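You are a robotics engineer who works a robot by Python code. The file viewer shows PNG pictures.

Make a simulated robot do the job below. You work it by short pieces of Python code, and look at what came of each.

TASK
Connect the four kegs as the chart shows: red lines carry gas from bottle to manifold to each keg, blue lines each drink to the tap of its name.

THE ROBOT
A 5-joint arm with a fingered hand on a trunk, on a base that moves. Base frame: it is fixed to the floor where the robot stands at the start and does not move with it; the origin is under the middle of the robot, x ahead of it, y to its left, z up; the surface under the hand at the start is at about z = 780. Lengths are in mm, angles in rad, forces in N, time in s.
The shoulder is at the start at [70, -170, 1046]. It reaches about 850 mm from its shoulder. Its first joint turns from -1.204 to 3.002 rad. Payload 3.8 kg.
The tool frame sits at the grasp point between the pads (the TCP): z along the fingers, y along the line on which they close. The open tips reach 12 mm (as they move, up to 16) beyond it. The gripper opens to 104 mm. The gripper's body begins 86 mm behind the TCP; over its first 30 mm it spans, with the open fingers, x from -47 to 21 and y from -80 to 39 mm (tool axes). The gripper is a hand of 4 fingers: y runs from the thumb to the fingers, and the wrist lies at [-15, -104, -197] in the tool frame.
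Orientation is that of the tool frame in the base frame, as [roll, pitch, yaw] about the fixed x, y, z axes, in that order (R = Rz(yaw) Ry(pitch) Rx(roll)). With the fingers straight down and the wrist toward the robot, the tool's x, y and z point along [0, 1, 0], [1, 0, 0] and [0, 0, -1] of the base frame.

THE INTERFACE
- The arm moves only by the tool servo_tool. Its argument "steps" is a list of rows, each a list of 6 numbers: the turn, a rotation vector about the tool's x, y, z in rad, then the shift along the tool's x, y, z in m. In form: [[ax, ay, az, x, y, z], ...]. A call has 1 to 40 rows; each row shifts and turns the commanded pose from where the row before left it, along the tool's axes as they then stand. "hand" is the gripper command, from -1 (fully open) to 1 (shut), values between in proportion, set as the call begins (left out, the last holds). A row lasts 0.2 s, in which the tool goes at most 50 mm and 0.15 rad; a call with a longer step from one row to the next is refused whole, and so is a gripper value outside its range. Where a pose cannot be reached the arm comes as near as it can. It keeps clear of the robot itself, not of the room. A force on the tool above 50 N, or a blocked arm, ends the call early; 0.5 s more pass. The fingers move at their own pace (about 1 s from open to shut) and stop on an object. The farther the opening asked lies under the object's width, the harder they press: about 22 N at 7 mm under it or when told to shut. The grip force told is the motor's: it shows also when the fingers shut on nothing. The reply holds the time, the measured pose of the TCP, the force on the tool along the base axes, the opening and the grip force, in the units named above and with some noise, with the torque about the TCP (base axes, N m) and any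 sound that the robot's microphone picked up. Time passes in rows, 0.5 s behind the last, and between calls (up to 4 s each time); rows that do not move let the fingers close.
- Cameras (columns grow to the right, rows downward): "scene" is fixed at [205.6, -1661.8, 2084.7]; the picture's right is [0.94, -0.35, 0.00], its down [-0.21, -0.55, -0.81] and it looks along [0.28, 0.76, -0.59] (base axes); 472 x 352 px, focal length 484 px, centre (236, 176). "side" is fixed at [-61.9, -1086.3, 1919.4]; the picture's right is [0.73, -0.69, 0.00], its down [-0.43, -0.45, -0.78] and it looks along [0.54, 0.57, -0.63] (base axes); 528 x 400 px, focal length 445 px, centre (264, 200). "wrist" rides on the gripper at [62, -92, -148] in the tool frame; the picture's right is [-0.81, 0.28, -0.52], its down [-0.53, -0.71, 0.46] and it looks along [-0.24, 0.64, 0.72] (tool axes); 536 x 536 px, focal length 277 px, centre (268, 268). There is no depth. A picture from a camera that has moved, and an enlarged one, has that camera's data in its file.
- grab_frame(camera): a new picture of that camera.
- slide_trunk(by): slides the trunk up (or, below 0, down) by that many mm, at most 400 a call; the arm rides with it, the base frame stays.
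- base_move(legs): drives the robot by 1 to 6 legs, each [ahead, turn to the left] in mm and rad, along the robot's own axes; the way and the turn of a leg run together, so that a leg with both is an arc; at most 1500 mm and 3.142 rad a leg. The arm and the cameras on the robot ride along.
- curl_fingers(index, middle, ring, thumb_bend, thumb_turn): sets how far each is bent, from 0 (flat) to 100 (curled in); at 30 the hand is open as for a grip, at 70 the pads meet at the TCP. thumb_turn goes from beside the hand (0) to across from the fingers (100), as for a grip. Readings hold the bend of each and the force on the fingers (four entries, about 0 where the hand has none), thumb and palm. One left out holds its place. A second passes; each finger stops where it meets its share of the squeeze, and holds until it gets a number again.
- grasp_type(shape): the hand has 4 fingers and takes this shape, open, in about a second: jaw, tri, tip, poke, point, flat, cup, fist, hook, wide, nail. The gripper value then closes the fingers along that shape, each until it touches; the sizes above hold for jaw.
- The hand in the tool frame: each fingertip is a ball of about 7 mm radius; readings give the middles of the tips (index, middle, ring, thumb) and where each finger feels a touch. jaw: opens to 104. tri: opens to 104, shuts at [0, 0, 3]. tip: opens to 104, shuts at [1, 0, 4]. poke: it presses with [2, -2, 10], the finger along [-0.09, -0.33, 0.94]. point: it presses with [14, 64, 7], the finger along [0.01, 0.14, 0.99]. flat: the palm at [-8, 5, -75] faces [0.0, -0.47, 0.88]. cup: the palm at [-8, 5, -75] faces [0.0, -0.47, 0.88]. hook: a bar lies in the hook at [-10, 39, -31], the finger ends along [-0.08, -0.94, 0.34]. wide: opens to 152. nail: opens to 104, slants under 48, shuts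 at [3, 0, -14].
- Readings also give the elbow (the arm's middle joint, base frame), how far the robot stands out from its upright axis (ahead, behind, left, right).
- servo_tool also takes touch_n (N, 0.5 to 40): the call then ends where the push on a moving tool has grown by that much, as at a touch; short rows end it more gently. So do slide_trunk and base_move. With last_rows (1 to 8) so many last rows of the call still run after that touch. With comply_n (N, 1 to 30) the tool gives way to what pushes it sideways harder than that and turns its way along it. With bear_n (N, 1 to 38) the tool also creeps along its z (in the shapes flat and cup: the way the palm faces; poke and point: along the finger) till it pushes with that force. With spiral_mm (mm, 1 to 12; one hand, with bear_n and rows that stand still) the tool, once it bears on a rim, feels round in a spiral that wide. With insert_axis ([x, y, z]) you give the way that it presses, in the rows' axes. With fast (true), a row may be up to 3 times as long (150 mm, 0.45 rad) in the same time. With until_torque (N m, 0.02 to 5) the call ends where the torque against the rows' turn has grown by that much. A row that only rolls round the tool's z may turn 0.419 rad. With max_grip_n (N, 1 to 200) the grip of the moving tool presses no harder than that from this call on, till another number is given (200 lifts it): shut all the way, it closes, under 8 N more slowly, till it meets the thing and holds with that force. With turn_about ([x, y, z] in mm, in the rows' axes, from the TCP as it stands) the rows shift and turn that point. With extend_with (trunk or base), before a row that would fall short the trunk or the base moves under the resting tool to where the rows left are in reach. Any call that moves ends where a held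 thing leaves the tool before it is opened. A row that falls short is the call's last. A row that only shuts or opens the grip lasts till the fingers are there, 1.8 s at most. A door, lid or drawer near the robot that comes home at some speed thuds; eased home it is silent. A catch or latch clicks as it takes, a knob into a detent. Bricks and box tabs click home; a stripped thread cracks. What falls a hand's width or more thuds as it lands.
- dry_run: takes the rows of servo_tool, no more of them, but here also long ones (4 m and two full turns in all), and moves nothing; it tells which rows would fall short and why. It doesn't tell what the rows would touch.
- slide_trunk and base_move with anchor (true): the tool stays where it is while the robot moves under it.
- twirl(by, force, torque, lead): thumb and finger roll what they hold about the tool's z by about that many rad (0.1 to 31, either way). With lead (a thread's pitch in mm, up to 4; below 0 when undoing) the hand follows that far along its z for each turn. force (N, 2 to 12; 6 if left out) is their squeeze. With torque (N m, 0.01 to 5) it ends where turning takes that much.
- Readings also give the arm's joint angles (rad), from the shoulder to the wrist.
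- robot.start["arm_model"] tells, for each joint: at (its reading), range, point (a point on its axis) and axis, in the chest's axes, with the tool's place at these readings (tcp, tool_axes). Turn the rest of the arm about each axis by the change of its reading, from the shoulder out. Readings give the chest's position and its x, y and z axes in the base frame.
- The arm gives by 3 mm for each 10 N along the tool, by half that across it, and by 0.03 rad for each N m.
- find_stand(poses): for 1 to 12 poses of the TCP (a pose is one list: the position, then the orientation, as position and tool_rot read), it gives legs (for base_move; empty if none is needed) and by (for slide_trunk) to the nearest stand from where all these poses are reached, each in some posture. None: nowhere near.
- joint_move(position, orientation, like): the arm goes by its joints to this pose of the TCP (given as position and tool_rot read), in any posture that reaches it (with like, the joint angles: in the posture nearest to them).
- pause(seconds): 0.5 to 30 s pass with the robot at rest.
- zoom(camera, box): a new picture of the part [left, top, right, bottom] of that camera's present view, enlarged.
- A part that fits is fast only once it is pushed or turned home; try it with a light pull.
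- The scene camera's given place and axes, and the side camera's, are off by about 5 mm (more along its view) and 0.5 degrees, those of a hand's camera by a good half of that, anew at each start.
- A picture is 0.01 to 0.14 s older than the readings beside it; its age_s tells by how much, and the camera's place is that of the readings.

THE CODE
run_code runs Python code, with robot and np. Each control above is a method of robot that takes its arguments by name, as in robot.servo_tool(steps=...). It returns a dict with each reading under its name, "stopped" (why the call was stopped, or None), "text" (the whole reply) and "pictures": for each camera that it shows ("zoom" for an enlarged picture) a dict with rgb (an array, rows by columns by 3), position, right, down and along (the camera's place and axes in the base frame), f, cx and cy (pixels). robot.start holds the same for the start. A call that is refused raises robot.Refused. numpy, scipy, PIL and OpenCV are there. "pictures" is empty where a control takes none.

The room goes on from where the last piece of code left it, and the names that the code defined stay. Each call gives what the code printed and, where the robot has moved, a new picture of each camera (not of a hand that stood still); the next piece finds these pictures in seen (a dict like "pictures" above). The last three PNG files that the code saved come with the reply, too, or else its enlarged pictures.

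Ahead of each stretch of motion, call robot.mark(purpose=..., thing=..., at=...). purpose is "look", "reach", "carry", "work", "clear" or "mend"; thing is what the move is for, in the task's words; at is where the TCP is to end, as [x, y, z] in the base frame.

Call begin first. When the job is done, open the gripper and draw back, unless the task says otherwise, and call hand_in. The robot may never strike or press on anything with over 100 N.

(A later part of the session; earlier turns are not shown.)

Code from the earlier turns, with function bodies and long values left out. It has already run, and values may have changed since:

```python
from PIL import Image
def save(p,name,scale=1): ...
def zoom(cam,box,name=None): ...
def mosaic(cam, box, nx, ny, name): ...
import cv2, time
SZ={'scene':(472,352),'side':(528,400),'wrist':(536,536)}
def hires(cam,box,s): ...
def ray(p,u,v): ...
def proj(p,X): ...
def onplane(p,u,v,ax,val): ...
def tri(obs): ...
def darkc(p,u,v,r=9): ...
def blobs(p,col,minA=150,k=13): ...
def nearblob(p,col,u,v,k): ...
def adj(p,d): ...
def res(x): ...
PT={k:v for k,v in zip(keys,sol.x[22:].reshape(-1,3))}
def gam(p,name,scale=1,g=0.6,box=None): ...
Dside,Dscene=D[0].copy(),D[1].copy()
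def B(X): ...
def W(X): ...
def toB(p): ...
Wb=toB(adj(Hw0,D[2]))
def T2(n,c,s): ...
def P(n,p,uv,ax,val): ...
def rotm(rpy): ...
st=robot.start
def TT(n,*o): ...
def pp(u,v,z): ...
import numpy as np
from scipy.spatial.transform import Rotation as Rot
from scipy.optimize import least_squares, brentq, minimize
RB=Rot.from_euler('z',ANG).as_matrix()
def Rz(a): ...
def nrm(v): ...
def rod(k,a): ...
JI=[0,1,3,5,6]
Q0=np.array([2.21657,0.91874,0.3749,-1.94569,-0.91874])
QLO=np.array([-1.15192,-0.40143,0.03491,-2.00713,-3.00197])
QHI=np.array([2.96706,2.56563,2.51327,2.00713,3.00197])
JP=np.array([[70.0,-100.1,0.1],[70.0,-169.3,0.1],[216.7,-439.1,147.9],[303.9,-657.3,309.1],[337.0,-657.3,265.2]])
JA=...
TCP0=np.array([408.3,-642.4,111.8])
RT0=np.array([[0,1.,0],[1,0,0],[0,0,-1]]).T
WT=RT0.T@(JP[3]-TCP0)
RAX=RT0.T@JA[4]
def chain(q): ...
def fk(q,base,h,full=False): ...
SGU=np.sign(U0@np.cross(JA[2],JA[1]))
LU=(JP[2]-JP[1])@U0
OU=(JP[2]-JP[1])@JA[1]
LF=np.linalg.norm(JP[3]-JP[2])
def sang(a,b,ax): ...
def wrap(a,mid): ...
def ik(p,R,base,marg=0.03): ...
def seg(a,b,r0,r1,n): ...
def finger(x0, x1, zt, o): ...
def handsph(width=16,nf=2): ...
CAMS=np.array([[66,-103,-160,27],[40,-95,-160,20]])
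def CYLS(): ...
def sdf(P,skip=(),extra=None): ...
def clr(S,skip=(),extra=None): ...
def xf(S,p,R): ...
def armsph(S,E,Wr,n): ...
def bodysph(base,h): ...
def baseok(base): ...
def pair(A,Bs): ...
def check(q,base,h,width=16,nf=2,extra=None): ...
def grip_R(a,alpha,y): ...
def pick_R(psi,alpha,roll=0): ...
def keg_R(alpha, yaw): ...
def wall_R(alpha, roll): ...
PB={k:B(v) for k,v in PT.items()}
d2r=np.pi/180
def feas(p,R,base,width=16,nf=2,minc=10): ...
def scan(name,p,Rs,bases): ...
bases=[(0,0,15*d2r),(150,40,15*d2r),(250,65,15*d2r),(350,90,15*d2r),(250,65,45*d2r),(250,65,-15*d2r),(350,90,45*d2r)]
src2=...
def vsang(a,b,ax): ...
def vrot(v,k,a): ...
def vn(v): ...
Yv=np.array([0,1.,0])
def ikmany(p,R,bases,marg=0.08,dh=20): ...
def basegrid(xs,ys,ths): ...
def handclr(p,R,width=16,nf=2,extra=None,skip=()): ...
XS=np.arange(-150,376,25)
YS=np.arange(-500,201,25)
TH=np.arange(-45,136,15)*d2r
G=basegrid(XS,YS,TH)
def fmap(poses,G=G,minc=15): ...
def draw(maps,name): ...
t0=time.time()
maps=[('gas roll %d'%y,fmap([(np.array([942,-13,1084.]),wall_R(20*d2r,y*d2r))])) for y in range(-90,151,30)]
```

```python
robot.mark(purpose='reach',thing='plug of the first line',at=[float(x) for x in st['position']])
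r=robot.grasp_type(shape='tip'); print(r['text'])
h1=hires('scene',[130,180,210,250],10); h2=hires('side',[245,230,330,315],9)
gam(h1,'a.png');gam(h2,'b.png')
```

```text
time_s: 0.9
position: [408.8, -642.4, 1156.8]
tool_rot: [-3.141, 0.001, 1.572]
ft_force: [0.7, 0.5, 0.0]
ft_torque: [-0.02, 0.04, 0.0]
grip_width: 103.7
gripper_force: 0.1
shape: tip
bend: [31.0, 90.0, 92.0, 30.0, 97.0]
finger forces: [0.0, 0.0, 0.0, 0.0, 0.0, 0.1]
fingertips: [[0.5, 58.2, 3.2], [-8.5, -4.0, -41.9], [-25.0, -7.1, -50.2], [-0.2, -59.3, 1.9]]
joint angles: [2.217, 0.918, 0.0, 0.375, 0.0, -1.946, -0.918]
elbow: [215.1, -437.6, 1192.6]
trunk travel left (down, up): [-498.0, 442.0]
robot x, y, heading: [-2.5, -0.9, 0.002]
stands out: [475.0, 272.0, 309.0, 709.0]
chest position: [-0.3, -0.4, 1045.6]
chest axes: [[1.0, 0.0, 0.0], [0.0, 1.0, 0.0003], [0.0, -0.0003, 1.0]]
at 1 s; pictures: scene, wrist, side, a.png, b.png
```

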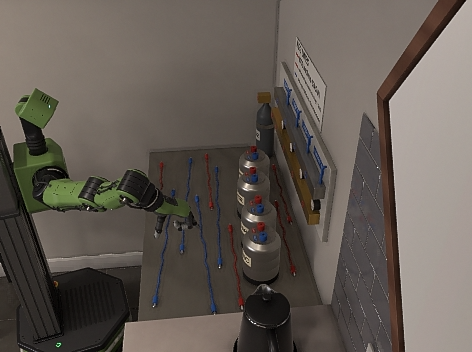

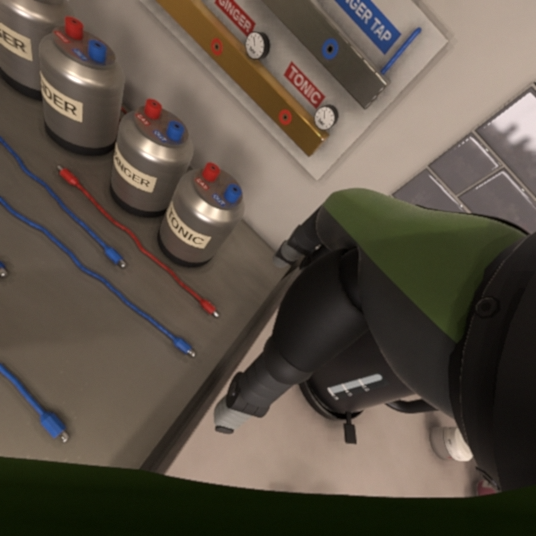

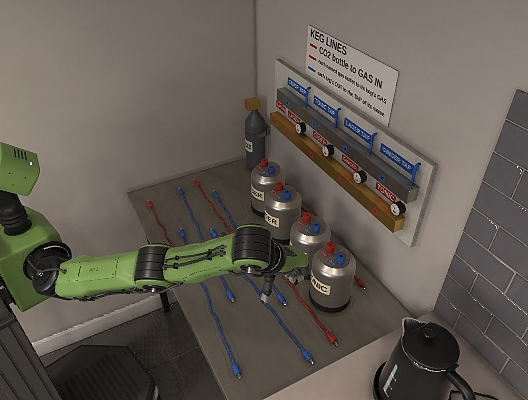

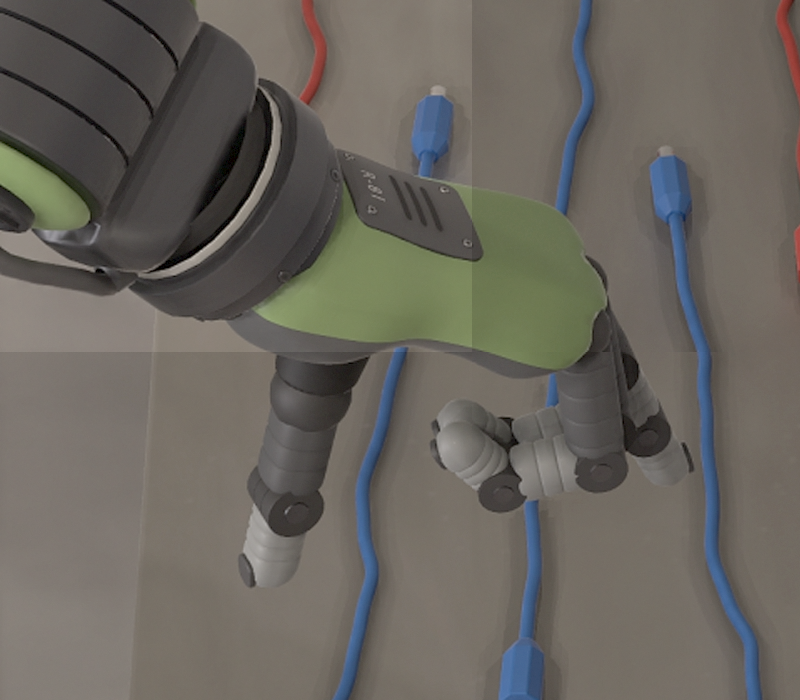

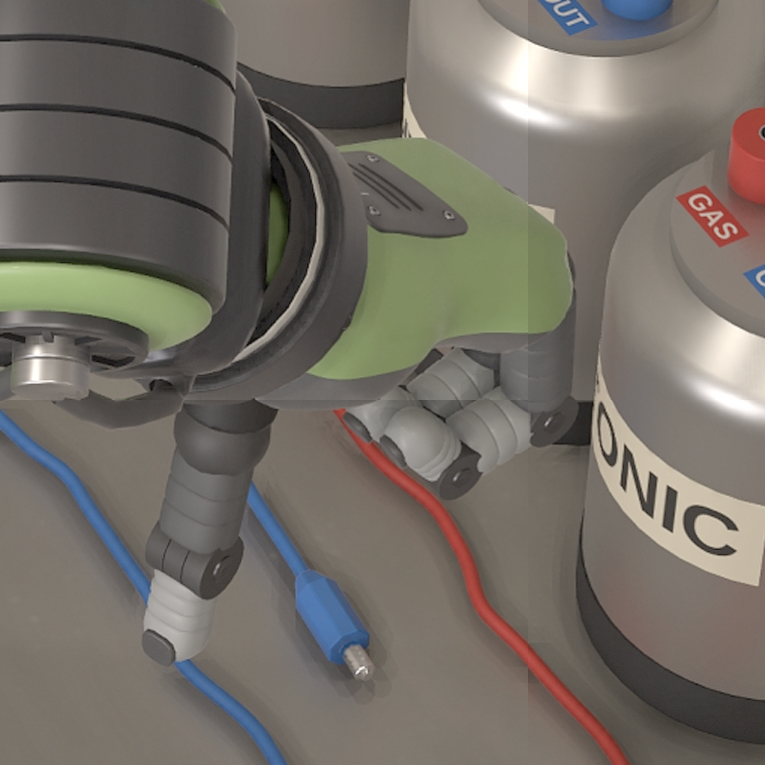

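```python
a1=adj(h1,Dscene); a2=adj(h2,Dside)
TT('ring DIP side',(a1,503,495),(a2,459,477))
TT('ring PIP side',(a1,601,472),(a2,554,424))
TT('ring tip',(a1,462,447),(a2,415,440))
for d in [(0,0,1),(0,0,-1),(1,0,0),(0,1,0),(0,-1,0)]:
    r=robot.dry_run(steps=[[0,0,0,*(np.array(d)*0.01)]]*12); print(d,r['text'])
print(r.keys())
```

```text
ring DIP side [-29.3   1.2 -31.4] [0.3 0.3]
ring PIP side [-35.1  27.5 -35.4] [0.4 0.4]
ring tip [-22.6  -7.6 -46.1] [0.1 0.1]
(0, 0, 1) would fall short: row 1, 2, 3, 4, 5, 6, 7, 8, 9, 10, 11, 12 (row 1: the arm is stretched; short by 7.0 mm and 0.0 rad; the last pose is in reach with the trunk moved by 350.0 mm; with extend_with the robot looks for a place from which the rows are in reach)
fingertips at the last pose, as now bent (base frame): [[466.0, -643.0, 1034.0], [404.0, -652.0, 1079.0], [401.0, -668.0, 1087.0], [349.0, -643.0, 1035.0]]
(0, 0, -1) would fall short: row 1, 2, 3, 4, 5, 6, 7, 8, 9, 10, 11, 12 (row 1: the arm is stretched; short by 8.0 mm and 0.0 rad; no clear posture reaches the last pose from here; with extend_with the robot looks for a place from which the rows are in reach)
fingertips at the last pose, as now bent (base frame): [[466.0, -643.0, 1274.0], [404.0, -652.0, 1319.0], [401.0, -668.0, 1327.0], [349.0, -643.0, 1275.0]]
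(1, 0, 0) would fall short: row 1, 2, 3, 4, 5, 6, 7, 8, 9, 10, 11, 12 (row 1: the arm is stretched; short by 8.0 mm and 0.0 rad; no clear posture reaches the last pose from here; with extend_with the robot looks for a place from which the rows are in reach)
fingertips at the last pose, as now bent (base frame): [[466.0, -523.0, 1154.0], [404.0, -532.0, 1199.0], [401.0, -548.0, 1207.0], [349.0, -523.0, 1155.0]]
(0, 1, 0) would fall short: row 2, 3, 5, 6, 7, 8, 9, 10, 11, 12 (row 2: the arm is stretched; short by 11.0 mm and 0.0 rad; the last pose is in reach with the trunk moved by 150.0 mm; with extend_with the robot looks for a place from which the rows are in reach)
fingertips at the last pose, as now bent (base frame): [[586.0, -643.0, 1154.0], [524.0, -652.0, 1199.0], [521.0, -668.0, 1207.0], [469.0, -643.0, 1155.0]]
(0, -1, 0) would fall short: row 2, 4, 5, 6, 7, 8, 9, 10, 11, 12 (row 2: joint 4 at its end (1 is at the shoulder); short by 11.0 mm and 0.0 rad; no clear posture reaches the last pose from here; with extend_with the robot looks for a place from which the rows are in reach)
fingertips at the last pose, as now bent (base frame): [[346.0, -643.0, 1154.0], [284.0, -652.0, 1199.0], [281.0, -668.0, 1207.0], [229.0, -643.0, 1155.0]]
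dict_keys(['stopped', 'text', 'would fall short', 'fingertips at the last pose, as now bent (base frame)', 'pictures'])
at 1 s; pictures: scene, wrist, side
```

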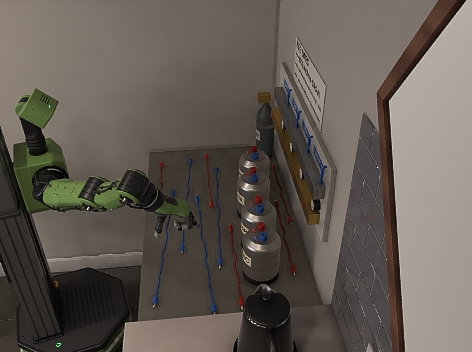

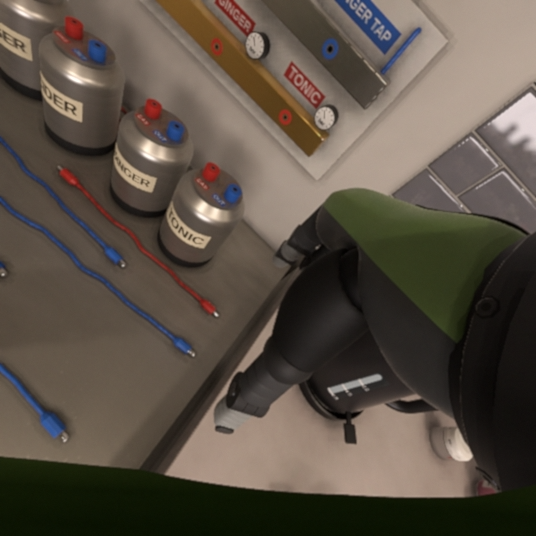

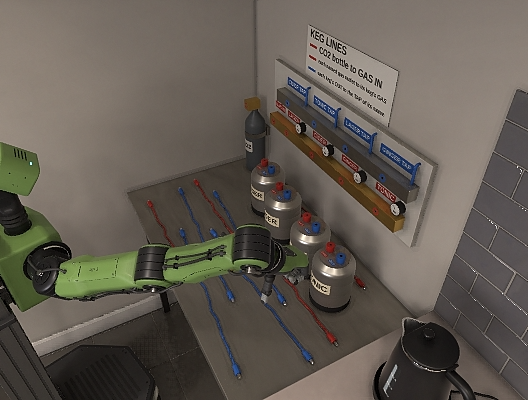

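```python
src3=r'''
def handsph(width=16,nf=1):
    o=width/104.
    F=[finger(12,1,-0.5,o)]
    for x0,x1,dz in ((-11,-9,4),(-33,-24,0)):
        F.append(np.vstack([seg([x0,25,-88],[x0+3,27,-36+dz],11,9,4),seg([x0+3,27,-36+dz],[x1,1,-31+dz],9,8.5,3)[1:],[[x1,-7,-48+dz,7.5]]]))
    mcp=np.array([5,-28-14*o,-45-7*o]); ip=np.array([2,-17-36*o,-14-6*o]); tip=np.array([0,-8-52*o,3])
    T=np.vstack([seg([4,-32,-95],mcp,19,12,4),seg(mcp,ip,11,10,3)[1:],[[*((ip+tip)/2),8]],[[*tip,7]]])
    P=[seg([x,-35,-118],[x,22,-88],17,16,4) for x in (-30,-11,7)]
    ax=lambda s:WT+RAX*s
    FL=np.array([[*ax(45),42],[*ax(70),41],[*ax(95),34]])
    return np.vstack(F+[T]),np.vstack(P+[FL,CAMS])
PIN=np.array([0.5,0,3.5])   # middle of the pinch in the tool frame
def tcp_at(c,R): return np.asarray(c,float)-R@PIN
'''
open('kin3.py','w').write(src3); exec(src3)
SOCK={k:PB[k].copy() for k in PB if k[0] in 'kgtCG'}
AL=35*d2r
def inspose(k,roll,al=AL,back=0):
    if k[0]=='k': R=keg_R(al,roll); c=SOCK[k]+[0,0,15+back]
    else: R=wall_R(al,roll); c=SOCK[k]-[15+back,0,0]
    return tcp_at(c,R),R
for k in ['kLg','kCo','kTo','gL','gC','gT','GASIN','CO2','tC','tG']:
    s=''
    for y in (range(-90,91,15) if k[0]=='k' else range(-90,151,15)):
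        f,hh=handclr(*inspose(k,y*d2r)); s+=' %d:%d'%(y,hh[0])
    print(k,round(f[0]),s)
XS=np.arange(-50,376,25);YS=np.arange(-400,201,25);TH=np.arange(0,121,15)*d2r
G=basegrid(XS,YS,TH); print(len(G))
t0=time.time()
def insposes(k,al=AL,step=10,minc=12):
    out=[]
    for y in (range(-90,91,step) if k[0]=='k' else range(-90,151,step)):
        P_=inspose(k,y*d2r,al)
        if handclr(*P_)[1][0]>minc: out.append(P_)
    return out
IM={k:fmap(insposes(k),G) for k in ['CO2','GASIN','gL','gC','gG','gT','tC','tG','kLg','kCg','kGg','kTo']}
print(time.time()-t0)
draw(list(IM.items()),'a.png')
PM={}
for k,ps,al in [('R1L',90,35),('R2L',90,35),('R3L',90,35),('B1L',84,35),('B2L',85,35),('B3L',93,35),('B4L',87,35)]:
    Ps=[]
    for a in (al-4,al,al+4):
        R=pick_R(ps*d2r,a*d2r); Ps.append((tcp_at(PB[k],R),R))
    PM[k]=fmap(Ps,G); print(k,handclr(*Ps[1],width=40))
Ps=[]
for a in (0,5):
    R=pick_R(90*d2r,a*d2r); Ps.append((tcp_at(PB['R5L']-[25,0,0],R),R)); print(handclr(*Ps[-1],width=16))
PM['R5L']=fmap(Ps,G,5)
draw(list(PM.items()),'b.png')
```

```text
kLg 27  -90:52 -75:67 -60:83 -45:82 -30:80 -15:78 0:75 15:73 30:51 45:47 60:44 75:7 90:-26
kCo 27  -90:65 -75:65 -60:65 -45:66 -30:67 -15:68 0:70 15:72 30:58 45:47 60:47 75:30 90:-6
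kTo 27  -90:65 -75:65 -60:65 -45:66 -30:67 -15:68 0:70 15:72 30:74 45:46 60:51 75:80 90:48
gL 8  -90:28 -75:12 -60:9 -45:18 -30:49 -15:48 0:41 15:48 30:54 45:49 60:38 75:28 90:28 105:38 120:28 135:24 150:-9
gC 7  -90:-18 -75:27 -60:27 -45:34 -30:27 -15:27 0:35 15:46 30:53 45:48 60:37 75:27 90:27 105:37 120:27 135:25 150:-2
gT 7  -90:-7 -75:27 -60:27 -45:34 -30:27 -15:27 0:36 15:48 30:54 45:48 60:37 75:41 90:45 105:49 120:45 135:33 150:22
GASIN 7  -90:-14 -75:-3 -60:0 -45:2 -30:39 -15:51 0:48 15:51 30:55 45:48 60:37 75:27 90:27 105:37 120:27 135:34 150:-8
CO2 6  -90:-111 -75:-124 -60:-116 -45:-122 -30:-115 -15:-84 0:-43 15:2 30:40 45:63 60:67 75:68 90:66 105:63 120:55 135:47 150:30
tC 7  -90:36 -75:29 -60:55 -45:63 -30:69 -15:70 0:68 15:63 30:55 45:48 60:46 75:46 90:46 105:37 120:27 135:34 150:28
tG 7  -90:27 -75:37 -60:27 -45:34 -30:66 -15:70 0:68 15:63 30:55 45:48 60:45 75:45 90:45 105:49 120:55 135:51 150:48
3038
30.970977544784546
R1L ((np.float64(64.65716460840669), 'leg', np.int64(28)), (np.float64(50.26514999079541), 'table', np.int64(3)))
R2L ((np.float64(79.19170563083554), 'lwall', np.int64(6)), (np.float64(50.24177275658678), 'table', np.int64(3)))
R3L ((np.float64(-4.029266910139057), 'keg', np.int64(14)), (np.float64(-5.632945225085578), 'keg', np.int64(3)))
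B1L ((np.float64(234.44939584902863), 'keg', np.int64(3)), (np.float64(50.26232523006877), 'table', np.int64(3)))
B2L ((np.float64(104.37028380229424), 'lwall', np.int64(28)), (np.float64(50.276511576156054), 'table', np.int64(3)))
B3L ((np.float64(124.0647833833169), 'keg', np.int64(14)), (np.float64(50.26359276637618), 'table', np.int64(3)))
B4L ((np.float64(79.22984840357242), 'keg', np.int64(14)), (np.float64(50.26947095862556), 'table', np.int64(3)))
((np.float64(1.3629795055677505), 'wall', np.int64(3)), (np.float64(15.670671813260014), 'wall', np.int64(3)))
((np.float64(1.3629795055677505), 'wall', np.int64(3)), (np.float64(15.670671813260014), 'wall', np.int64(3)))
at 1 s; pictures: a.png, b.png
```

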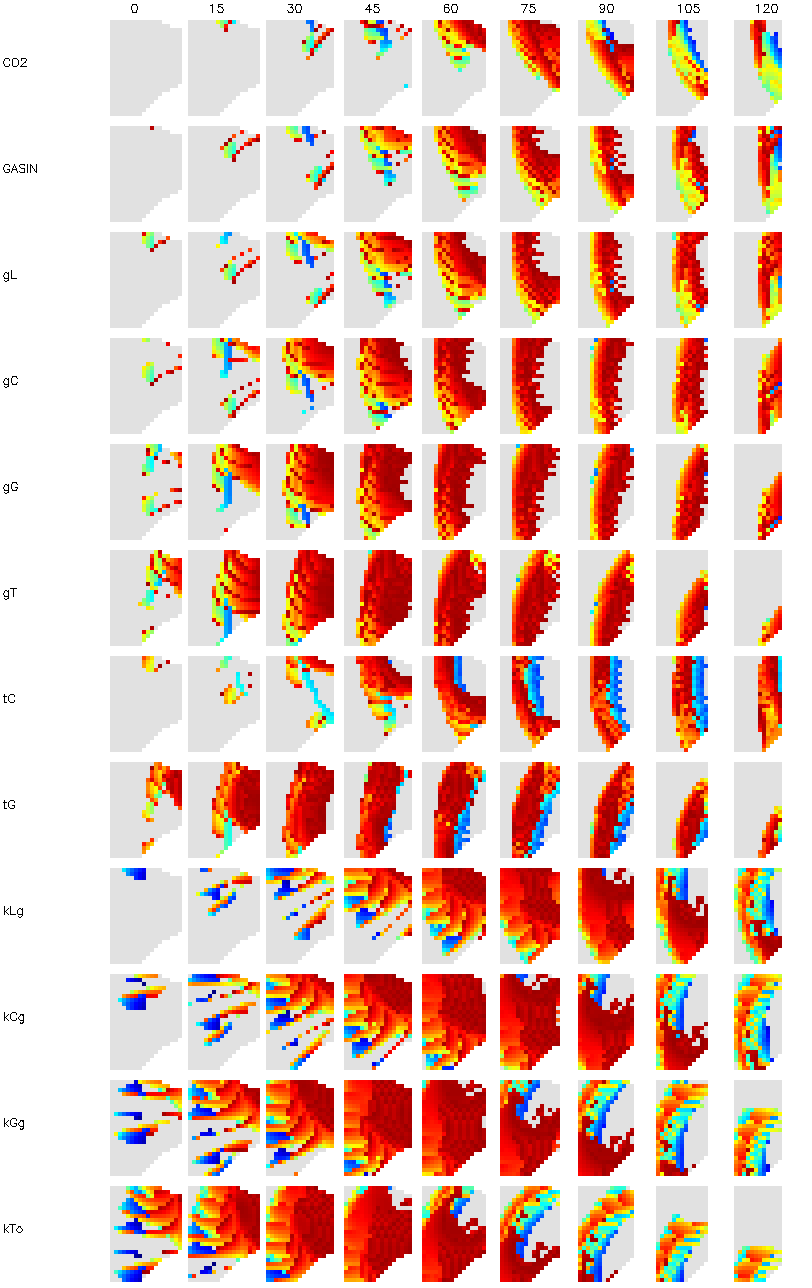

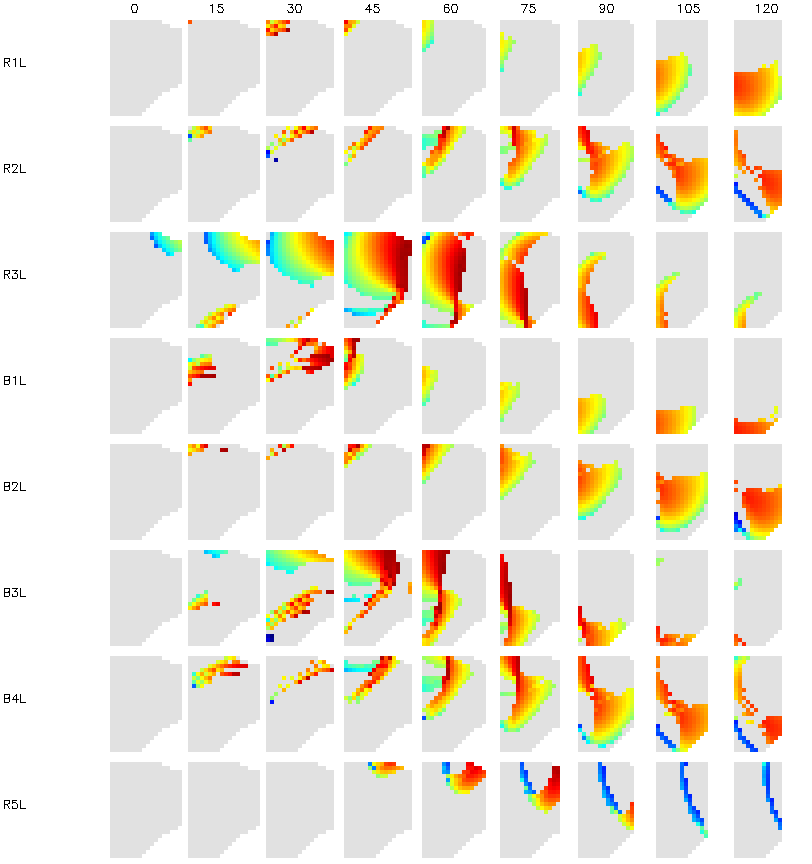

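```python
src4=r'''
def vrod(k,a):
    K=np.array([[0,-k[2],k[1]],[k[2],0,-k[0]],[-k[1],k[0],0]]); return np.eye(3)+np.sin(a)[:,None,None]*K+(1-np.cos(a))[:,None,None]*(K@K)
def vfk(C):
    """C rows: X,Y,th,h,q1..q5 -> p,R,S,E,W,n,Rb,tb"""
    C=np.atleast_2d(C); N=len(C); R=vrod([0,0,1.],C[:,2]); t=np.c_[C[:,:2],C[:,3]]; Rb,tb=R,t; o=[]
    for i in range(5):
        Ri=vrod(JA[i],C[:,4+i]-Q0[i]); t=t+np.einsum('nij,nj->ni',R,JP[i]-Ri@JP[i]); R=R@Ri; o.append((R,t))
    return R@TCP0+t,R@RT0,Rb@JP[1]+tb,o[1][0]@JP[2]+o[1][1],o[2][0]@JP[3]+o[2][1],o[1][0]@JA[2],Rb,tb
BODY=np.array([[x,y,z,62] for x in (20,80) for y in (-45,45) for z in (-90,50)]+[[90,0,255,95],[40,0,150,50],[-90,0,-150,85],[-90,0,0,85],[-90,0,150,85],[-90,0,300,85]],float)
def vsph(C,width=16):
    p,R,S,E,Wr,n,Rb,tb=vfk(C); F,H=handsph(width); HS_=np.vstack([F,H])
    Ph=np.einsum('nij,kj->nki',R,HS_[:,:3])+p[:,None]
    t=np.array([0,.25,.5,.75,1.])[None,:,None]; t2=np.array([.2,.4,.6,.8,1.])[None,:,None]
    Pa=np.concatenate([S[:,None]*(1-t)+E[:,None]*t,E[:,None]*(1-t2)+Wr[:,None]*t2,(E+22*n)[:,None],(E-22*n)[:,None],(Wr+22*n)[:,None],(Wr-22*n)[:,None]],1)
    ra=np.array([55,52,50,47,45,42,40,39,38,38,40,40,37,37.])
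    Pb=np.einsum('nij,kj->nki',Rb,BODY[:,:3])+tb[:,None]
    return p,R,Ph,HS_[:,3],len(F),Pa,ra,Pb,BODY[:,3]
EXTRA=[]
def vclr(C,width=16,skip=()):
    p,R,Ph,rh,nF,Pa,ra,Pb,rb=vsph(C,width); N=len(p)
    ex=np.array(EXTRA,float) if len(EXTRA) else None
    f=lambda P,r:sdf(P.reshape(-1,3),skip,ex)[0].min(1).reshape(N,-1)-r
    dh=f(Ph,rh); da=f(Pa,ra); db=f(Pb[:,:9],rb[:9])
    A=np.concatenate([Pa[:,3:10],Ph[:,[0,3,6,nF-1,nF+12,nF+13,nF+15]]],1); rA=np.r_[ra[3:10],rh[[0,3,6,nF-1,nF+12,nF+13,nF+15]]]
    ds=(np.linalg.norm(A[:,:,None]-Pb[:,None],axis=3)-rA[None,:,None]-rb).min(2)
    dcam=(np.linalg.norm(Pa[:,6:10]-Ph[:,nF+15][:,None],axis=2)).min(1)
    return dict(p=p,R=R,fing=dh[:,:nF],hand=dh[:,nF:],arm=da,body=db,self=ds,cam=dcam)
def report(C,width=16):
    c=vclr(C,width); Q=np.atleast_2d(C)[:,4:]
    return ' '.join('%s %.0f@%d'%(k,c[k].min(),np.unravel_index(c[k].argmin(),c[k].shape)[0]) for k in ('fing','hand','arm','body','self','cam'))+' jlim %.2f'%min((Q-QLO).min(),(QHI-Q).min())
def cands(poses,XY,ths,minc=20,marg=0.12):
    """poses: list of (label,p,R) -> rows (label,C,clear)"""
    Bs=np.array([[x,y,t] for x,y in XY for t in ths]); L=[];Cs=[];K=[]
    for lab,p,R in poses:
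        I,h,q,c=ikmany(p,R,Bs,marg); k=c>minc
        L+=[lab]*k.sum(); Cs.append(np.c_[Bs[I[k]],h[k],q[k]]); K.append(c[k])
    return L,np.vstack(Cs),np.concatenate(K)
def hinge(x): return np.maximum(x,0)
def planarm(C0,C1,N=22,width=16,via=None,task=None,mf=25,mh=30,ma=35,endf=None,wp=1.0,iters=40):
    """joint path at a fixed base and trunk. task(p,R,s)->residuals (N,m)"""
    s=np.linspace(0,1,N); pts=[C0[4:]]+(list(via) if via is not None else [])+[C1[4:]]; pts=np.array(pts)
    Q=np.array([np.interp(s,np.linspace(0,1,len(pts)),pts[:,j]) for j in range(5)]).T
    c0=vclr(np.array([C0,C1]),width)
    def feat(Q):
        C=np.c_[np.tile(C0[:4],(N,1)),Q]; c=vclr(C,width); p=c['p']
        d0=np.linalg.norm(p-c0['p'][0],axis=1)[:,None]; d1=np.linalg.norm(p-c0['p'][1],axis=1)[:,None]
        out=[]
        for k,m in (('fing',mf),('hand',mh),('arm',ma),('self',30)):
            need=np.minimum(m,np.minimum(c0[k][0][None]+0.5*d0,c0[k][1][None]+0.5*d1)); out.append(3*hinge(need-c[k]))
        out.append(1500*hinge(np.minimum(QLO+0.08,np.minimum(C0[4:],C1[4:]))-Q)+1500*hinge(Q-np.maximum(QHI-0.08,np.maximum(C0[4:],C1[4:]))))
        out.append(3*hinge(np.minimum(CAMMIN,c0['cam'].min())-c['cam'])[:,None])
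        if task: out.append(task(p,c['R'],s))
        return np.hstack(out),p
    D1=np.diff(np.eye(N),axis=0); D2=np.diff(np.eye(N),2,axis=0); Wq=np.array([250,250,180,140,110.])
    Dq=np.vstack([D1,2*D2]); Dp=wp*np.vstack([D1,2*D2])
    def full(x): return np.vstack([Q[0],x.reshape(-1,5),Q[-1]])
    def fun(x):
        q=full(x); f,p=feat(q); return np.r_[f[1:-1].ravel(),((Dq@q)*Wq).ravel(),(Dp@p).ravel()]
    Jq=np.kron(Dq[:,1:-1],np.diag(Wq))
    def jac(x):
        q=full(x); f,p=feat(q); m=f.shape[1]; Jf=np.zeros((N-2,m,N-2,5)); dp=np.zeros((N,3,5)); ii=np.arange(N-2)
        for j in range(5):
            q2=q.copy(); q2[:,j]+=1e-4; f2,p2=feat(q2); Jf[ii,:,ii,j]=(f2-f)[1:-1]/1e-4; dp[:,:,j]=(p2-p)/1e-4
        Jp=np.einsum('an,nij->ainj',Dp[:,1:-1],dp[1:-1]).reshape(-1,(N-2)*5)
        return np.vstack([Jf.reshape(-1,(N-2)*5),Jq,Jp])
    x=Q[1:-1].ravel().copy(); lam=100.; r=fun(x)
    for it in range(iters):
        J=jac(x); A=J.T@J; g=J.T@r
        for _ in range(10):
            dx=-np.linalg.solve(A+lam*np.eye(len(x)),g); r2=fun(x+dx)
            if r2@r2<r@r: break
            lam*=5
        else: break
        gain=r@r-r2@r2; x=x+dx; r=r2; lam/=4
        if gain<1e-4*(r@r): break
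    return np.c_[np.tile(C0[:4],(N,1)),full(x)],r@r
CAMMIN=44
'''
open('kin4.py','w').write(src4); exec(src4)
def rd2C(r):
    cp=B(r['chest position']); ax=RB.T@np.array(r['chest axes'][0]); q=np.array(r['joint angles'])[JI]
    return np.r_[cp[0],cp[1],np.arctan2(ax[1],ax[0]),cp[2],q]
def rd2T(r): return B(r['position']),RB.T@rotm(r['tool_rot'])
LAST=robot.start; Cn=rd2C(LAST); print(Cn,report(Cn,104))
# plug heading for R3L from the wrist picture
Wz=Wb
e1=onplane(Wz,143/.4,402/.4,2,789.8); e2=onplane(Wz,186/.4,443/.4,2,789.8); print(e1,e2,np.degrees(np.arctan2(*(e1-e2)[[1,0]])))
for al in (10,15,20,25,30):
    R=pick_R(90*d2r,al*d2r); print(al,handclr(tcp_at(PB['R3L'],R),R,40))
def show(L,Cs,K,n=30):
    for i in range(min(n,len(L))): print(L[i],Cs[i,:2].round(),round(Cs[i,2]/d2r),round(Cs[i,3]),Cs[i,4:].round(2),round(K[i]))
XY=[(150,39)]
def pickposes(c,psi,als,rolls=(0,)):
    out=[]
    for a in als:
        for ro in rolls:
            R=pick_R(psi,a*d2r,ro*d2r); out.append(((a,ro),tcp_at(c,R),R))
    return out
def insP(k,al=35,step=10,minc=15,back=0):
    out=[]
    for y in np.arange(-90,91 if k[0]=='k' else 151,step):
        P_=inspose(k,y*d2r,al*d2r,back)
        if handclr(*P_)[1][0]>minc: out.append((y,*P_))
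    return out
for th in (30,45,60):
    print('---',th)
    show(*cands(pickposes(PB['R3L'],90*d2r,(15,20,25)),XY,[th*d2r]))
    print('keg'); show(*cands(insP('kGg',20),XY,[th*d2r]))
    print('2nd'); 
    for ps in (60,90,120,150): show(*cands([(ps,*x[1:]) for x in pickposes([715,-110,790],ps*d2r,(35,))],XY,[th*d2r]))
    print('wall'); show(*cands(insP('gG',35),XY,[th*d2r]))
```

```text
[-1.89428985e-01 -4.62727414e-01  2.54939145e-01  1.04560000e+03
  2.21700000e+00  9.18000000e-01  3.75000000e-01 -1.94600000e+00
 -9.18000000e-01] fing 191@0 hand 211@0 arm 321@0 body 295@0 self 238@0 cam 42@0 jlim 0.06
[742.74189669 -91.06899828 789.8       ] [ 742.22557606 -137.74447989  789.8       ] 89.36622428809893
10 ((np.float64(6.927566931678697), 'keg', np.int64(14)), (np.float64(6.023875003831506), 'keg', np.int64(3)))
15 ((np.float64(3.4867414064849243), 'keg', np.int64(14)), (np.float64(2.474448121801146), 'keg', np.int64(3)))
20 ((np.float64(0.7093385827100605), 'keg', np.int64(14)), (np.float64(-0.4360566614549555), 'keg', np.int64(3)))
25 ((np.float64(-1.4293200004215976), 'keg', np.int64(14)), (np.float64(-2.7242547943893527), 'keg', np.int64(3)))
30 ((np.float64(-2.9829098081092695), 'keg', np.int64(14)), (np.float64(-4.434040934337048), 'keg', np.int64(3)))
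--- 30
(15, 0) [150.  39.] 30 1183 [-0.92  1.82  1.9  -0.45  2.39] 90
(20, 0) [150.  39.] 30 1181 [-0.86  1.71  1.87 -0.36  2.33] 87
(25, 0) [150.  39.] 30 1181 [-0.81  1.62  1.83 -0.27  2.29] 86
keg
-60 [150.  39.] 30 1091 [ 0.39  1.    2.11 -1.64 -0.41] 97
-50 [150.  39.] 30 1182 [-0.07  1.24  2.11 -1.28  0.02] 158
-50 [150.  39.] 30 1227 [-0.81  2.05  2.06 -1.29  1.09] 158
-10 [150.  39.] 30 1453 [-0.26  0.84  1.29  0.25 -0.51] 143
0 [150.  39.] 30 1397 [-0.37  1.04  1.37  0.37 -0.36] 129
10 [150.  39.] 30 1356 [-0.42  1.2   1.34  0.57 -0.27] 108
20 [150.  39.] 30 769 [0.06 2.18 0.91 1.26 0.77] 26
20 [150.  39.] 30 1311 [-0.44  1.33  1.27  0.8  -0.2 ] 90
30 [150.  39.] 30 843 [0.04 2.04 0.95 1.36 0.6 ] 67
30 [150.  39.] 30 1253 [-0.43  1.46  1.18  1.05 -0.14] 76
2nd
90 [150.  39.] 30 1201 [-0.74  1.37  1.79 -0.12  2.15] 114
120 [150.  39.] 30 1148 [-0.79  1.65  1.56  0.48  2.05] 47
wall
60 [150.  39.] 30 1344 [-1.01  2.1   1.09  0.48 -1.61] 95
60 [150.  39.] 30 967 [ 2.13  0.76  0.19 -1.76  1.81] 95
70 [150.  39.] 30 971 [-0.8   2.33  0.17  1.57 -1.29] 93
70 [150.  39.] 30 1284 [-0.86  2.04  1.05  0.66 -1.59] 93
80 [150.  39.] 30 992 [-0.62  2.24  0.5   1.38 -1.27] 92
80 [150.  39.] 30 1211 [-0.7   2.    0.99  0.85 -1.52] 92
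--- 45
(15, 0) [150.  39.] 45 1301 [-0.81  1.19  1.6  -0.34  1.95] 90
(20, 0) [150.  39.] 45 1313 [-0.76  1.1   1.51 -0.2   1.91] 87
(25, 0) [150.  39.] 45 1322 [-0.72  1.05  1.42 -0.07  1.89] 86
keg
-80 [150.  39.] 45 1233 [-0.25  1.32  1.9  -1.77  0.44] 98
-70 [150.  39.] 45 1277 [-0.55  1.45  1.93 -1.58  0.71] 117
20 [150.  39.] 45 1438 [-0.43  1.03  0.7   1.14 -0.41] 90
30 [150.  39.] 45 1381 [-0.49  1.16  0.68  1.32 -0.35] 76
2nd
90 [150.  39.] 45 1352 [-0.63  0.88  1.25  0.19  1.82] 114
120 [150.  39.] 45 1254 [-0.85  1.26  1.26  0.61  1.85] 47
wall
-10 [150.  39.] 45 1379 [ 0.19  1.03  1.35 -1.63  2.25] 92
70 [150.  39.] 45 1401 [-0.91  1.63  0.9   0.64 -1.79] 93
80 [150.  39.] 45 1369 [-0.79  1.56  0.82  0.81 -1.78] 92
80 [150.  39.] 45 967 [ 2.39  1.1   0.21 -1.85  1.84] 92
90 [150.  39.] 45 1334 [-0.66  1.51  0.73  0.98 -1.73] 92
100 [150.  39.] 45 1297 [-0.53  1.48  0.65  1.13 -1.67] 94
110 [150.  39.] 45 951 [-0.27  1.9   0.23  1.62 -1.11] 94
110 [150.  39.] 45 1261 [-0.4   1.44  0.57  1.26 -1.59] 94
120 [150.  39.] 45 934 [-0.11  1.86  0.33  1.55 -1.03] 71
120 [150.  39.] 45 1231 [-0.26  1.4   0.51  1.35 -1.51] 74
130 [150.  39.] 45 910 [ 0.04  1.82  0.42  1.47 -0.95] 42
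130 [150.  39.] 45 1211 [-0.11  1.35  0.46  1.43 -1.44] 42
--- 60
(15, 0) [150.  39.] 60 1470 [-0.4   0.67  0.62  0.21  1.54] 90
(20, 0) [150.  39.] 60 1459 [-0.41  0.68  0.59  0.32  1.61] 87
(25, 0) [150.  39.] 60 1448 [-0.41  0.69  0.54  0.45  1.67] 86
keg
-90 [150.  39.] 60 1384 [-0.52  1.14  1.48 -1.65  0.82] 83
-80 [150.  39.] 60 1387 [-0.73  1.24  1.6  -1.55  0.96] 98
-70 [150.  39.] 60 1386 [-1.01  1.4   1.68 -1.46  1.21] 117
2nd
90 [150.  39.] 60 1444 [-0.33  0.64  0.3   0.76  1.7 ] 114
120 [150.  39.] 60 1325 [-0.78  0.96  0.82  0.86  1.73] 47
wall
-60 [150.  39.] 60 833 [ 0.27  1.95  1.25 -1.71  1.45] 31
-50 [150.  39.] 60 887 [ 0.37  1.84  1.3  -1.82  1.5 ] 64
-50 [150.  39.] 60 1311 [-0.42  1.36  1.33 -1.86  2.42] 82
-40 [150.  39.] 60 929 [ 0.49  1.75  1.33 -1.88  1.53] 87
-40 [150.  39.] 60 1368 [-0.33  1.25  1.26 -1.75  2.48] 96
-30 [150.  39.] 60 1433 [-0.25  1.13  1.15 -1.59  2.54] 93
60 [150.  39.] 60 1478 [-1.02  1.36  0.71  0.59 -1.91] 95
70 [150.  39.] 60 1453 [-0.88  1.3   0.55  0.82 -1.91] 93
80 [150.  39.] 60 1416 [-0.75  1.28  0.37  1.06 -1.88] 92
90 [150.  39.] 60 1362 [-0.63  1.28  0.18  1.32 -1.81] 92
110 [150.  39.] 60 1233 [ 2.79  1.78  0.16 -1.74  1.57] 94
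at 1 s; pictures: none, as the robot has not moved
```

```python
src5=r'''
from scipy.interpolate import CubicSpline
def timepath(Cs,v=38,w=0.13,dq=0.16,ease=(2,2)):
    s=np.linspace(0,1,len(Cs)); sp=CubicSpline(s,Cs,bc_type='natural') if len(Cs)>2 else (lambda u:Cs[0]+np.outer(u,Cs[1]-Cs[0]))
    u=np.linspace(0,1,400); Cf=sp(u); p,R=vfk(Cf)[:2]
    dr=Rot.from_matrix(np.einsum('nji,njk->nik',R[:-1],R[1:])).magnitude()
    d=np.max([np.linalg.norm(np.diff(p,axis=0),axis=1)/v,dr/w,np.abs(np.diff(Cf[:,4:],axis=0)).max(1)/dq],0)
    L=np.r_[0,np.cumsum(d)]; n=1
    while True:
        k=np.arange(n)+0.5; pr=np.minimum(1,np.minimum((k+0.3)/(ease[0]+0.3),(n-k+0.3)/(ease[1]+0.3)))
        if pr.sum()>=L[-1]: break
        n+=1
    t=np.r_[0,np.cumsum(pr)]/pr.sum()*L[-1]
    return sp(np.interp(t,L,u))
def mkrows(P,Rs,p0,R0):
    rows=[]
    for p,R in zip(P,Rs):
        rows.append([*Rot.from_matrix(R0.T@R).as_rotvec(),*(R0.T@(p-p0)/1000)]); p0,R0=p,R
    return [[float(x) for x in r] for r in rows]
def solve(C,fun,free=(4,5,6,7,8),reg=1e-3):
    C=np.array(C,float); free=list(free); sc=np.array([1,1,300,1,300,300,300,300,300.])[free]
    def f(x):
        c=C.copy(); c[free]=x; p,R=vfk(c)[:2]; return np.r_[fun(p[0],R[0]),reg*(x-C[free])*sc]
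    s=least_squares(f,C[free],x_scale=1/sc); c=C.copy(); c[free]=s.x; return c,np.linalg.norm(s.fun[:-len(free)])
def f_pose(pt,Rt,w=300): return lambda p,R:np.r_[p-pt,w*Rot.from_matrix(R@Rt.T).as_rotvec()]
def f_axis(ct,at,pt,atool,w=300): return lambda p,R:np.r_[p+R@pt-ct,w*(R@atool-at)]
'''
open('kin5.py','w').write(src5); exec(src5)
LOG=[]
def note(r):
    global LAST
    LAST=r; LOG.append({k:v for k,v in r.items() if k not in('pictures','text')}); return r
def brief(r):
    C=rd2C(r); p,R=rd2T(r); pm,Rm=[x[0] for x in vfk(C)[:2]]
    print('t',r['time_s'],'stop',r['stopped'],'| p',p.round(1),'F',B(r['ft_force']).round(1),'T',r['ft_torque'],'w',r['grip_width'],'gf',r['gripper_force'],'| base',C[:2].round(1),round(C[2]/d2r,2),'h',C[3],'q',C[4:],'| model err',(p-pm).round(1),Rot.from_matrix(R@Rm.T).as_rotvec().round(3))
    known=set(robot.start)|{'stopped','text','pictures'}
    ex={k:v for k,v in r.items() if k not in known}
    if ex: print('   ',ex)
def pathrows(Cs,**kw):
    Ct=timepath(Cs,**kw); P,Rs=vfk(Ct)[:2]; p0,R0=rd2T(LAST)
    return mkrows(P[1:],Rs[1:],p0,R0),Ct
def mark(purpose,thing,pB): robot.mark(purpose=purpose,thing=thing,at=[round(float(x),1) for x in W(pB)])
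def legs_end(b,legs):
    b=np.array(b[:3],float); out=[b.copy()]
    for d,t in legs:
        n=12
        for i in range(n):
            b[2]+=t/n/2; b[:2]+=d/n*np.array([np.cos(b[2]),np.sin(b[2])]); b[2]+=t/n/2; out.append(b.copy())
    return np.array(out)
legs=[[160,17*d2r]]
bp=legs_end(Cn,legs); bt=bp[-1]; print(bt[:2],bt[2]/d2r)
Rp=pick_R(89.5*d2r,20*d2r,-4*d2r); pp_=tcp_at(PB['R3L']+[-2,0,1],Rp)
Cp,e=solve(np.r_[bt,1181,-0.86,1.71,1.87,-0.36,2.33],f_pose(pp_,Rp),free=(3,4,5,6,7,8)); print(Cp.round(2),e,report(Cp,32))
Cpre,e=solve(Cp,f_pose(pp_+[-25,0,110],Rp,100)); print(Cpre.round(2),e,report(Cpre,32),vfk(Cpre)[0])
for nm,C0 in (('at start',np.r_[Cn[:3],Cp[3],Cn[4:]]),('at table',np.r_[bt,Cp[3],Cn[4:]])):
    C1=np.r_[C0[:4],Cpre[4:]]
    path,cost=planarm(C0,C1,N=26,width=60,mf=60,mh=70,ma=80)
    p,R,S,E,Wr=vfk(path)[:5]
    print(nm,cost,report(path,60),len(timepath(path)))
    print(np.c_[p,E,path[:,4:]*100].round().astype(int)[::2])
```

```text
[146.43892608  62.10054985] 31.606937023979338
[ 1.4644e+02  6.2100e+01  5.5000e-01  1.2107e+03 -7.8000e-01  1.4600e+00
  1.8000e+00 -3.4000e-01  2.0700e+00] 0.0005054353572659078 fing 1@0 hand 7@0 arm 104@0 body 293@0 self 272@0 cam 89@0 jlim 0.37
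[ 1.4644e+02  6.2100e+01  5.5000e-01  1.2107e+03 -7.2000e-01  1.5700e+00
  2.3000e+00 -1.3200e+00  2.1200e+00] 53.51621882100964 fing 50@0 hand 77@0 arm 204@0 body 293@0 self 260@0 cam 89@0 jlim 0.21 [[ 718.88542339 -100.28584989  889.63200454]]
at start 45646.671465071726 fing 86@25 hand 172@25 arm 214@25 body 372@0 self 238@0 cam 42@0 jlim 0.06 24
[[ 557 -519 1323  320 -371 1359  222   92   38 -195  -92]
 [ 575 -525 1289  351 -362 1318  197   92   57 -195  -68]
 [ 588 -528 1255  371 -358 1271  172   92   78 -195  -45]
 [ 598 -527 1221  377 -359 1220  147   93   99 -195  -21]
 [ 601 -520 1186  369 -364 1171  122   95  120 -195    2]
 [ 601 -509 1151  350 -375 1128   97   97  141 -194   25]
 [ 598 -495 1117  320 -389 1095   73  101  160 -191   49]
 [ 592 -477 1082  285 -406 1076   48  105  178 -186   73]
 [ 583 -456 1048  249 -425 1072   24  111  194 -179   97]
 [ 570 -430 1013  219 -444 1085    0  119  207 -170  122]
 [ 555 -402  978  200 -460 1110  -22  128  216 -160  147]
 [ 536 -371  943  195 -469 1142  -43  139  224 -149  173]
 [ 513 -339  907  207 -472 1176  -63  151  228 -138  199]]
at table 53501.9233879743 fing 48@25 hand 77@25 arm 199@10 body 293@0 self 238@0 cam 42@0 jlim 0.06 27
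[[ 831 -271 1323  561 -198 1359  222   92   38 -195  -92]
 [ 846 -279 1303  586 -186 1320  198   93   61 -195  -61]
 [ 857 -285 1284  601 -181 1275  175   95   85 -195  -31]
 [ 864 -284 1264  605 -185 1228  151   98  109 -195   -2]
 [ 866 -276 1242  600 -195 1184  126  101  132 -195   24]
 [ 863 -259 1217  586 -211 1147  102  104  153 -195   49]
 [ 856 -237 1188  566 -231 1119   78  108  173 -194   74]
 [ 845 -212 1157  542 -254 1103   55  113  191 -192   99]
 [ 830 -185 1124  518 -278 1100   32  119  207 -188  124]
 [ 811 -157 1090  498 -300 1109   10  126  220 -183  150]
 [ 787 -130 1051  485 -316 1128  -12  133  231 -176  175]
 [ 757 -107  999  479 -326 1152  -36  142  238 -166  198]
 [ 726 -100  929  483 -327 1177  -61  151  237 -149  211]]
at 1 s; pictures: none, as the robot has not moved
```

```python
chk=np.c_[bp,np.full(len(bp),1205.),np.tile(Cn[4:],(len(bp),1))]; print(report(chk,104))
mark('reach','red line in front of the kegs',vfk(chk[-1])[0][0])
r=note(robot.slide_trunk(by=160)); brief(r)
r=note(robot.base_move(legs=[[160,17*d2r]])); brief(r); print(r['text'])
```

```text
fing 93@12 hand 135@12 arm 224@12 body 293@12 self 238@3 cam 42@6 jlim 0.06
t 3.2 stop None | p [ 556.9 -520.  1316.8] F [-1.   0.6  0.6] T [0.0, 0.0, 0.02] w 104.2 gf 0.0 | base [ 0.2 -0.1] 14.61 h 1203.6 q [ 2.217  0.918  0.375 -1.944 -0.918] | model err [-0.9 -1.2  0.9] [ 0. -0.  0.]
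t 5.2 stop None | p [ 826.3 -277.1 1317.1] F [ 0.1 -0.4  0.5] T [0.0, 0.01, 0.01] w 104.2 gf 0.0 | base [142.4  58.9] 31.43 h 1204.2 q [ 2.218  0.918  0.377 -1.946 -0.918] | model err [ 0.5 -0.9 -0.1] [-0.    -0.001  0.001]
time_s: 5.2
position: [729.7, -476.5, 1317.1]
tool_rot: [3.138, 0.002, 1.865]
ft_force: [0.0, -0.4, 0.5]
ft_torque: [0.0, 0.01, 0.01]
grip_width: 104.2
gripper_force: 0.0
shape: tip
bend: [30.0, 93.0, 95.0, 30.0, 97.0]
finger forces: [0.0, 0.0, 0.0, 0.0, 0.0, 0.1]
fingertips: [[-0.7, 58.1, 2.6], [-9.1, -4.3, -47.1], [-25.1, -7.3, -54.5], [-0.4, -59.9, 2.0]]
joint angles: [2.218, 0.918, 0.0, 0.377, 0.0, -1.946, -0.918]
elbow: [490.4, -334.3, 1351.0]
trunk travel left (down, up): [-657.0, 283.0]
robot x, y, heading: [153.9, 20.3, 0.295]
stands out: [475.0, 272.0, 309.0, 709.0]
chest position: [152.7, 21.1, 1204.2]
chest axes: [[0.9572, 0.2895, 0.0008], [-0.2895, 0.9572, 0.0004], [-0.0007, -0.0006, 1.0]]
at 5 s; pictures: scene, wrist, side
```

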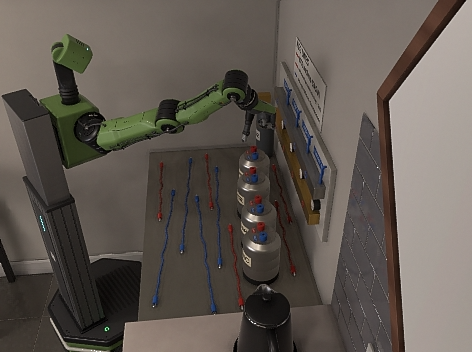

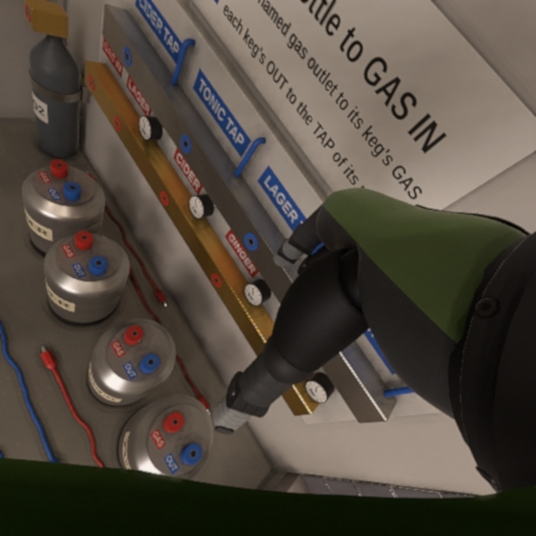

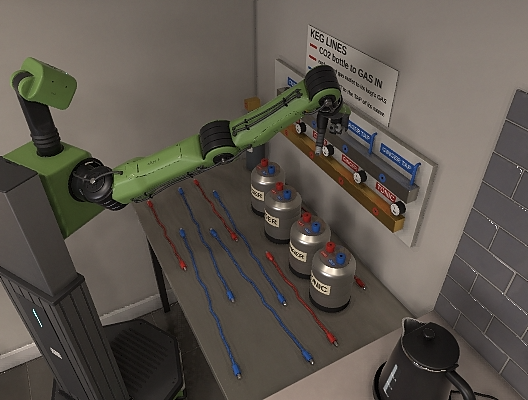

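```python
WOBS=[]   # (view id, key, pic(no rgb, bench frame), u, v, Rtool)
def strip(p): return {k:v for k,v in p.items() if k!='rgb'}
DW=np.zeros(6)  # wrist mount correction in the tool frame
def camB(cam,p,Rt=None):
    if cam=='side': return toB(adj(p,Dside))
    if cam=='scene': return toB(adj(p,Dscene))
    Rt=rd2T(LAST)[1] if Rt is None else Rt
    return adj(toB(p),np.r_[Rt@DW[:3],Rt@DW[3:]])
def look(cam,X,s=6):
    """zoom centred on the bench point X"""
    W_,H_=SZ[cam]; p0=dict(robot.start['pictures'][cam])
    if cam=='wrist':
        p,R=rd2T(LAST); ps,Rs=rd2T(robot.start); q=toB(p0); M=R@Rs.T
        q.update(position=p+M@(q['position']-ps),right=M@q['right'],down=M@q['down'],along=M@q['along'])
    else: q=camB(cam,p0)
    u,v=proj(q,X); w,h=W_/s,H_/s
    l=float(np.clip(u-w/2,0,W_-w)); t=float(np.clip(v-h/2,0,H_-h))
    z=zoom(cam,[l,t,l+w,t+h]); b=camB(cam,z); b['raw']=strip(toB(z)); return b
def holec(p,X,rad):
    u,v=proj(p,X); dist=np.linalg.norm(X-p['position']); r=int(p['f']*(rad+5)/dist)
    if not(r<u<p['rgb'].shape[1]-r and r<v<p['rgb'].shape[0]-r): return None
    u,v=darkc(p,u,v,r); r2=int(p['f']*(rad+2)/dist)
    try: return darkc(p,u,v,max(r2,5))
    except Exception: return u,v
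def tile(ims,nx,name,sz=None):
    ims=[cv2.resize(i,sz,interpolation=cv2.INTER_AREA) if sz else i for i in ims]
    h=max(i.shape[0] for i in ims); w=max(i.shape[1] for i in ims); ny=-(-len(ims)//nx); o=np.zeros((ny*h,nx*w,3),np.uint8)
    for k,i in enumerate(ims): o[k//nx*h:k//nx*h+i.shape[0],k%nx*w:k%nx*w+i.shape[1]]=i
    Image.fromarray(o).save(name)
def bright(a,g=0.7): return np.ascontiguousarray((255*(a/255.)**g).astype(np.uint8))
def obs_sockets(keys,vid):
    ims=[]
    for k in keys:
        p=look('wrist',SOCK[k]); uv=holec(p,SOCK[k],4)
        if uv is None: print(k,'out'); continue
        WOBS.append((vid,k,p['raw'],uv[0],uv[1],rd2T(LAST)[1]))
        im=bright(p['rgb']); u0,v0=proj(p,SOCK[k]); cv2.circle(im,(int(uv[0]),int(uv[1])),2,(0,255,0),-1); cv2.circle(im,(int(u0),int(v0)),2,(255,255,0),-1)
        x=int(np.clip(uv[0]-90,0,356));y=int(np.clip(uv[1]-90,0,356)); im=im[y:y+180,x:x+180].copy(); cv2.putText(im,k,(3,14),0,0.5,(255,255,255),1); ims.append(im)
        print(k,((np.array(uv)-[u0,v0])*np.linalg.norm(SOCK[k]-p['position'])/p['f']).round(1),end='; ')
    return ims
ims=obs_sockets(['CO2','GASIN','gL','gC','gG','tC','tT','tL','kLg','kLo','kCg','kCo','kGg','kGo','kTg','kTo'],'w1')
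tile(ims,6,'a.png')
h2=hires('side',[290,60,370,165],8); gam(h2,'b.png'); h1=hires('scene',[210,60,290,150],8); gam(h1,'c.png')
```

```text
CO2 [-3.  -1.6]; GASIN [1.1 1.8]; gL [1.5 1.1]; gC [0.9 1.3]; gG [1.3 1.3]; tC [ 0.8 -0.4]; tT [0.9 0.2]; tL [1.2 0.4]; kLg [0.3 1.9]; kLo [0.2 1.8]; kCg [0.1 2. ]; kCo [0.2 2.3]; kGg [0.5 2.8]; kGo [0.6 3.2]; kTg [1.  4.2]; kTo [1.2 4.7];
at 5 s; pictures: a.png, b.png, c.png
```

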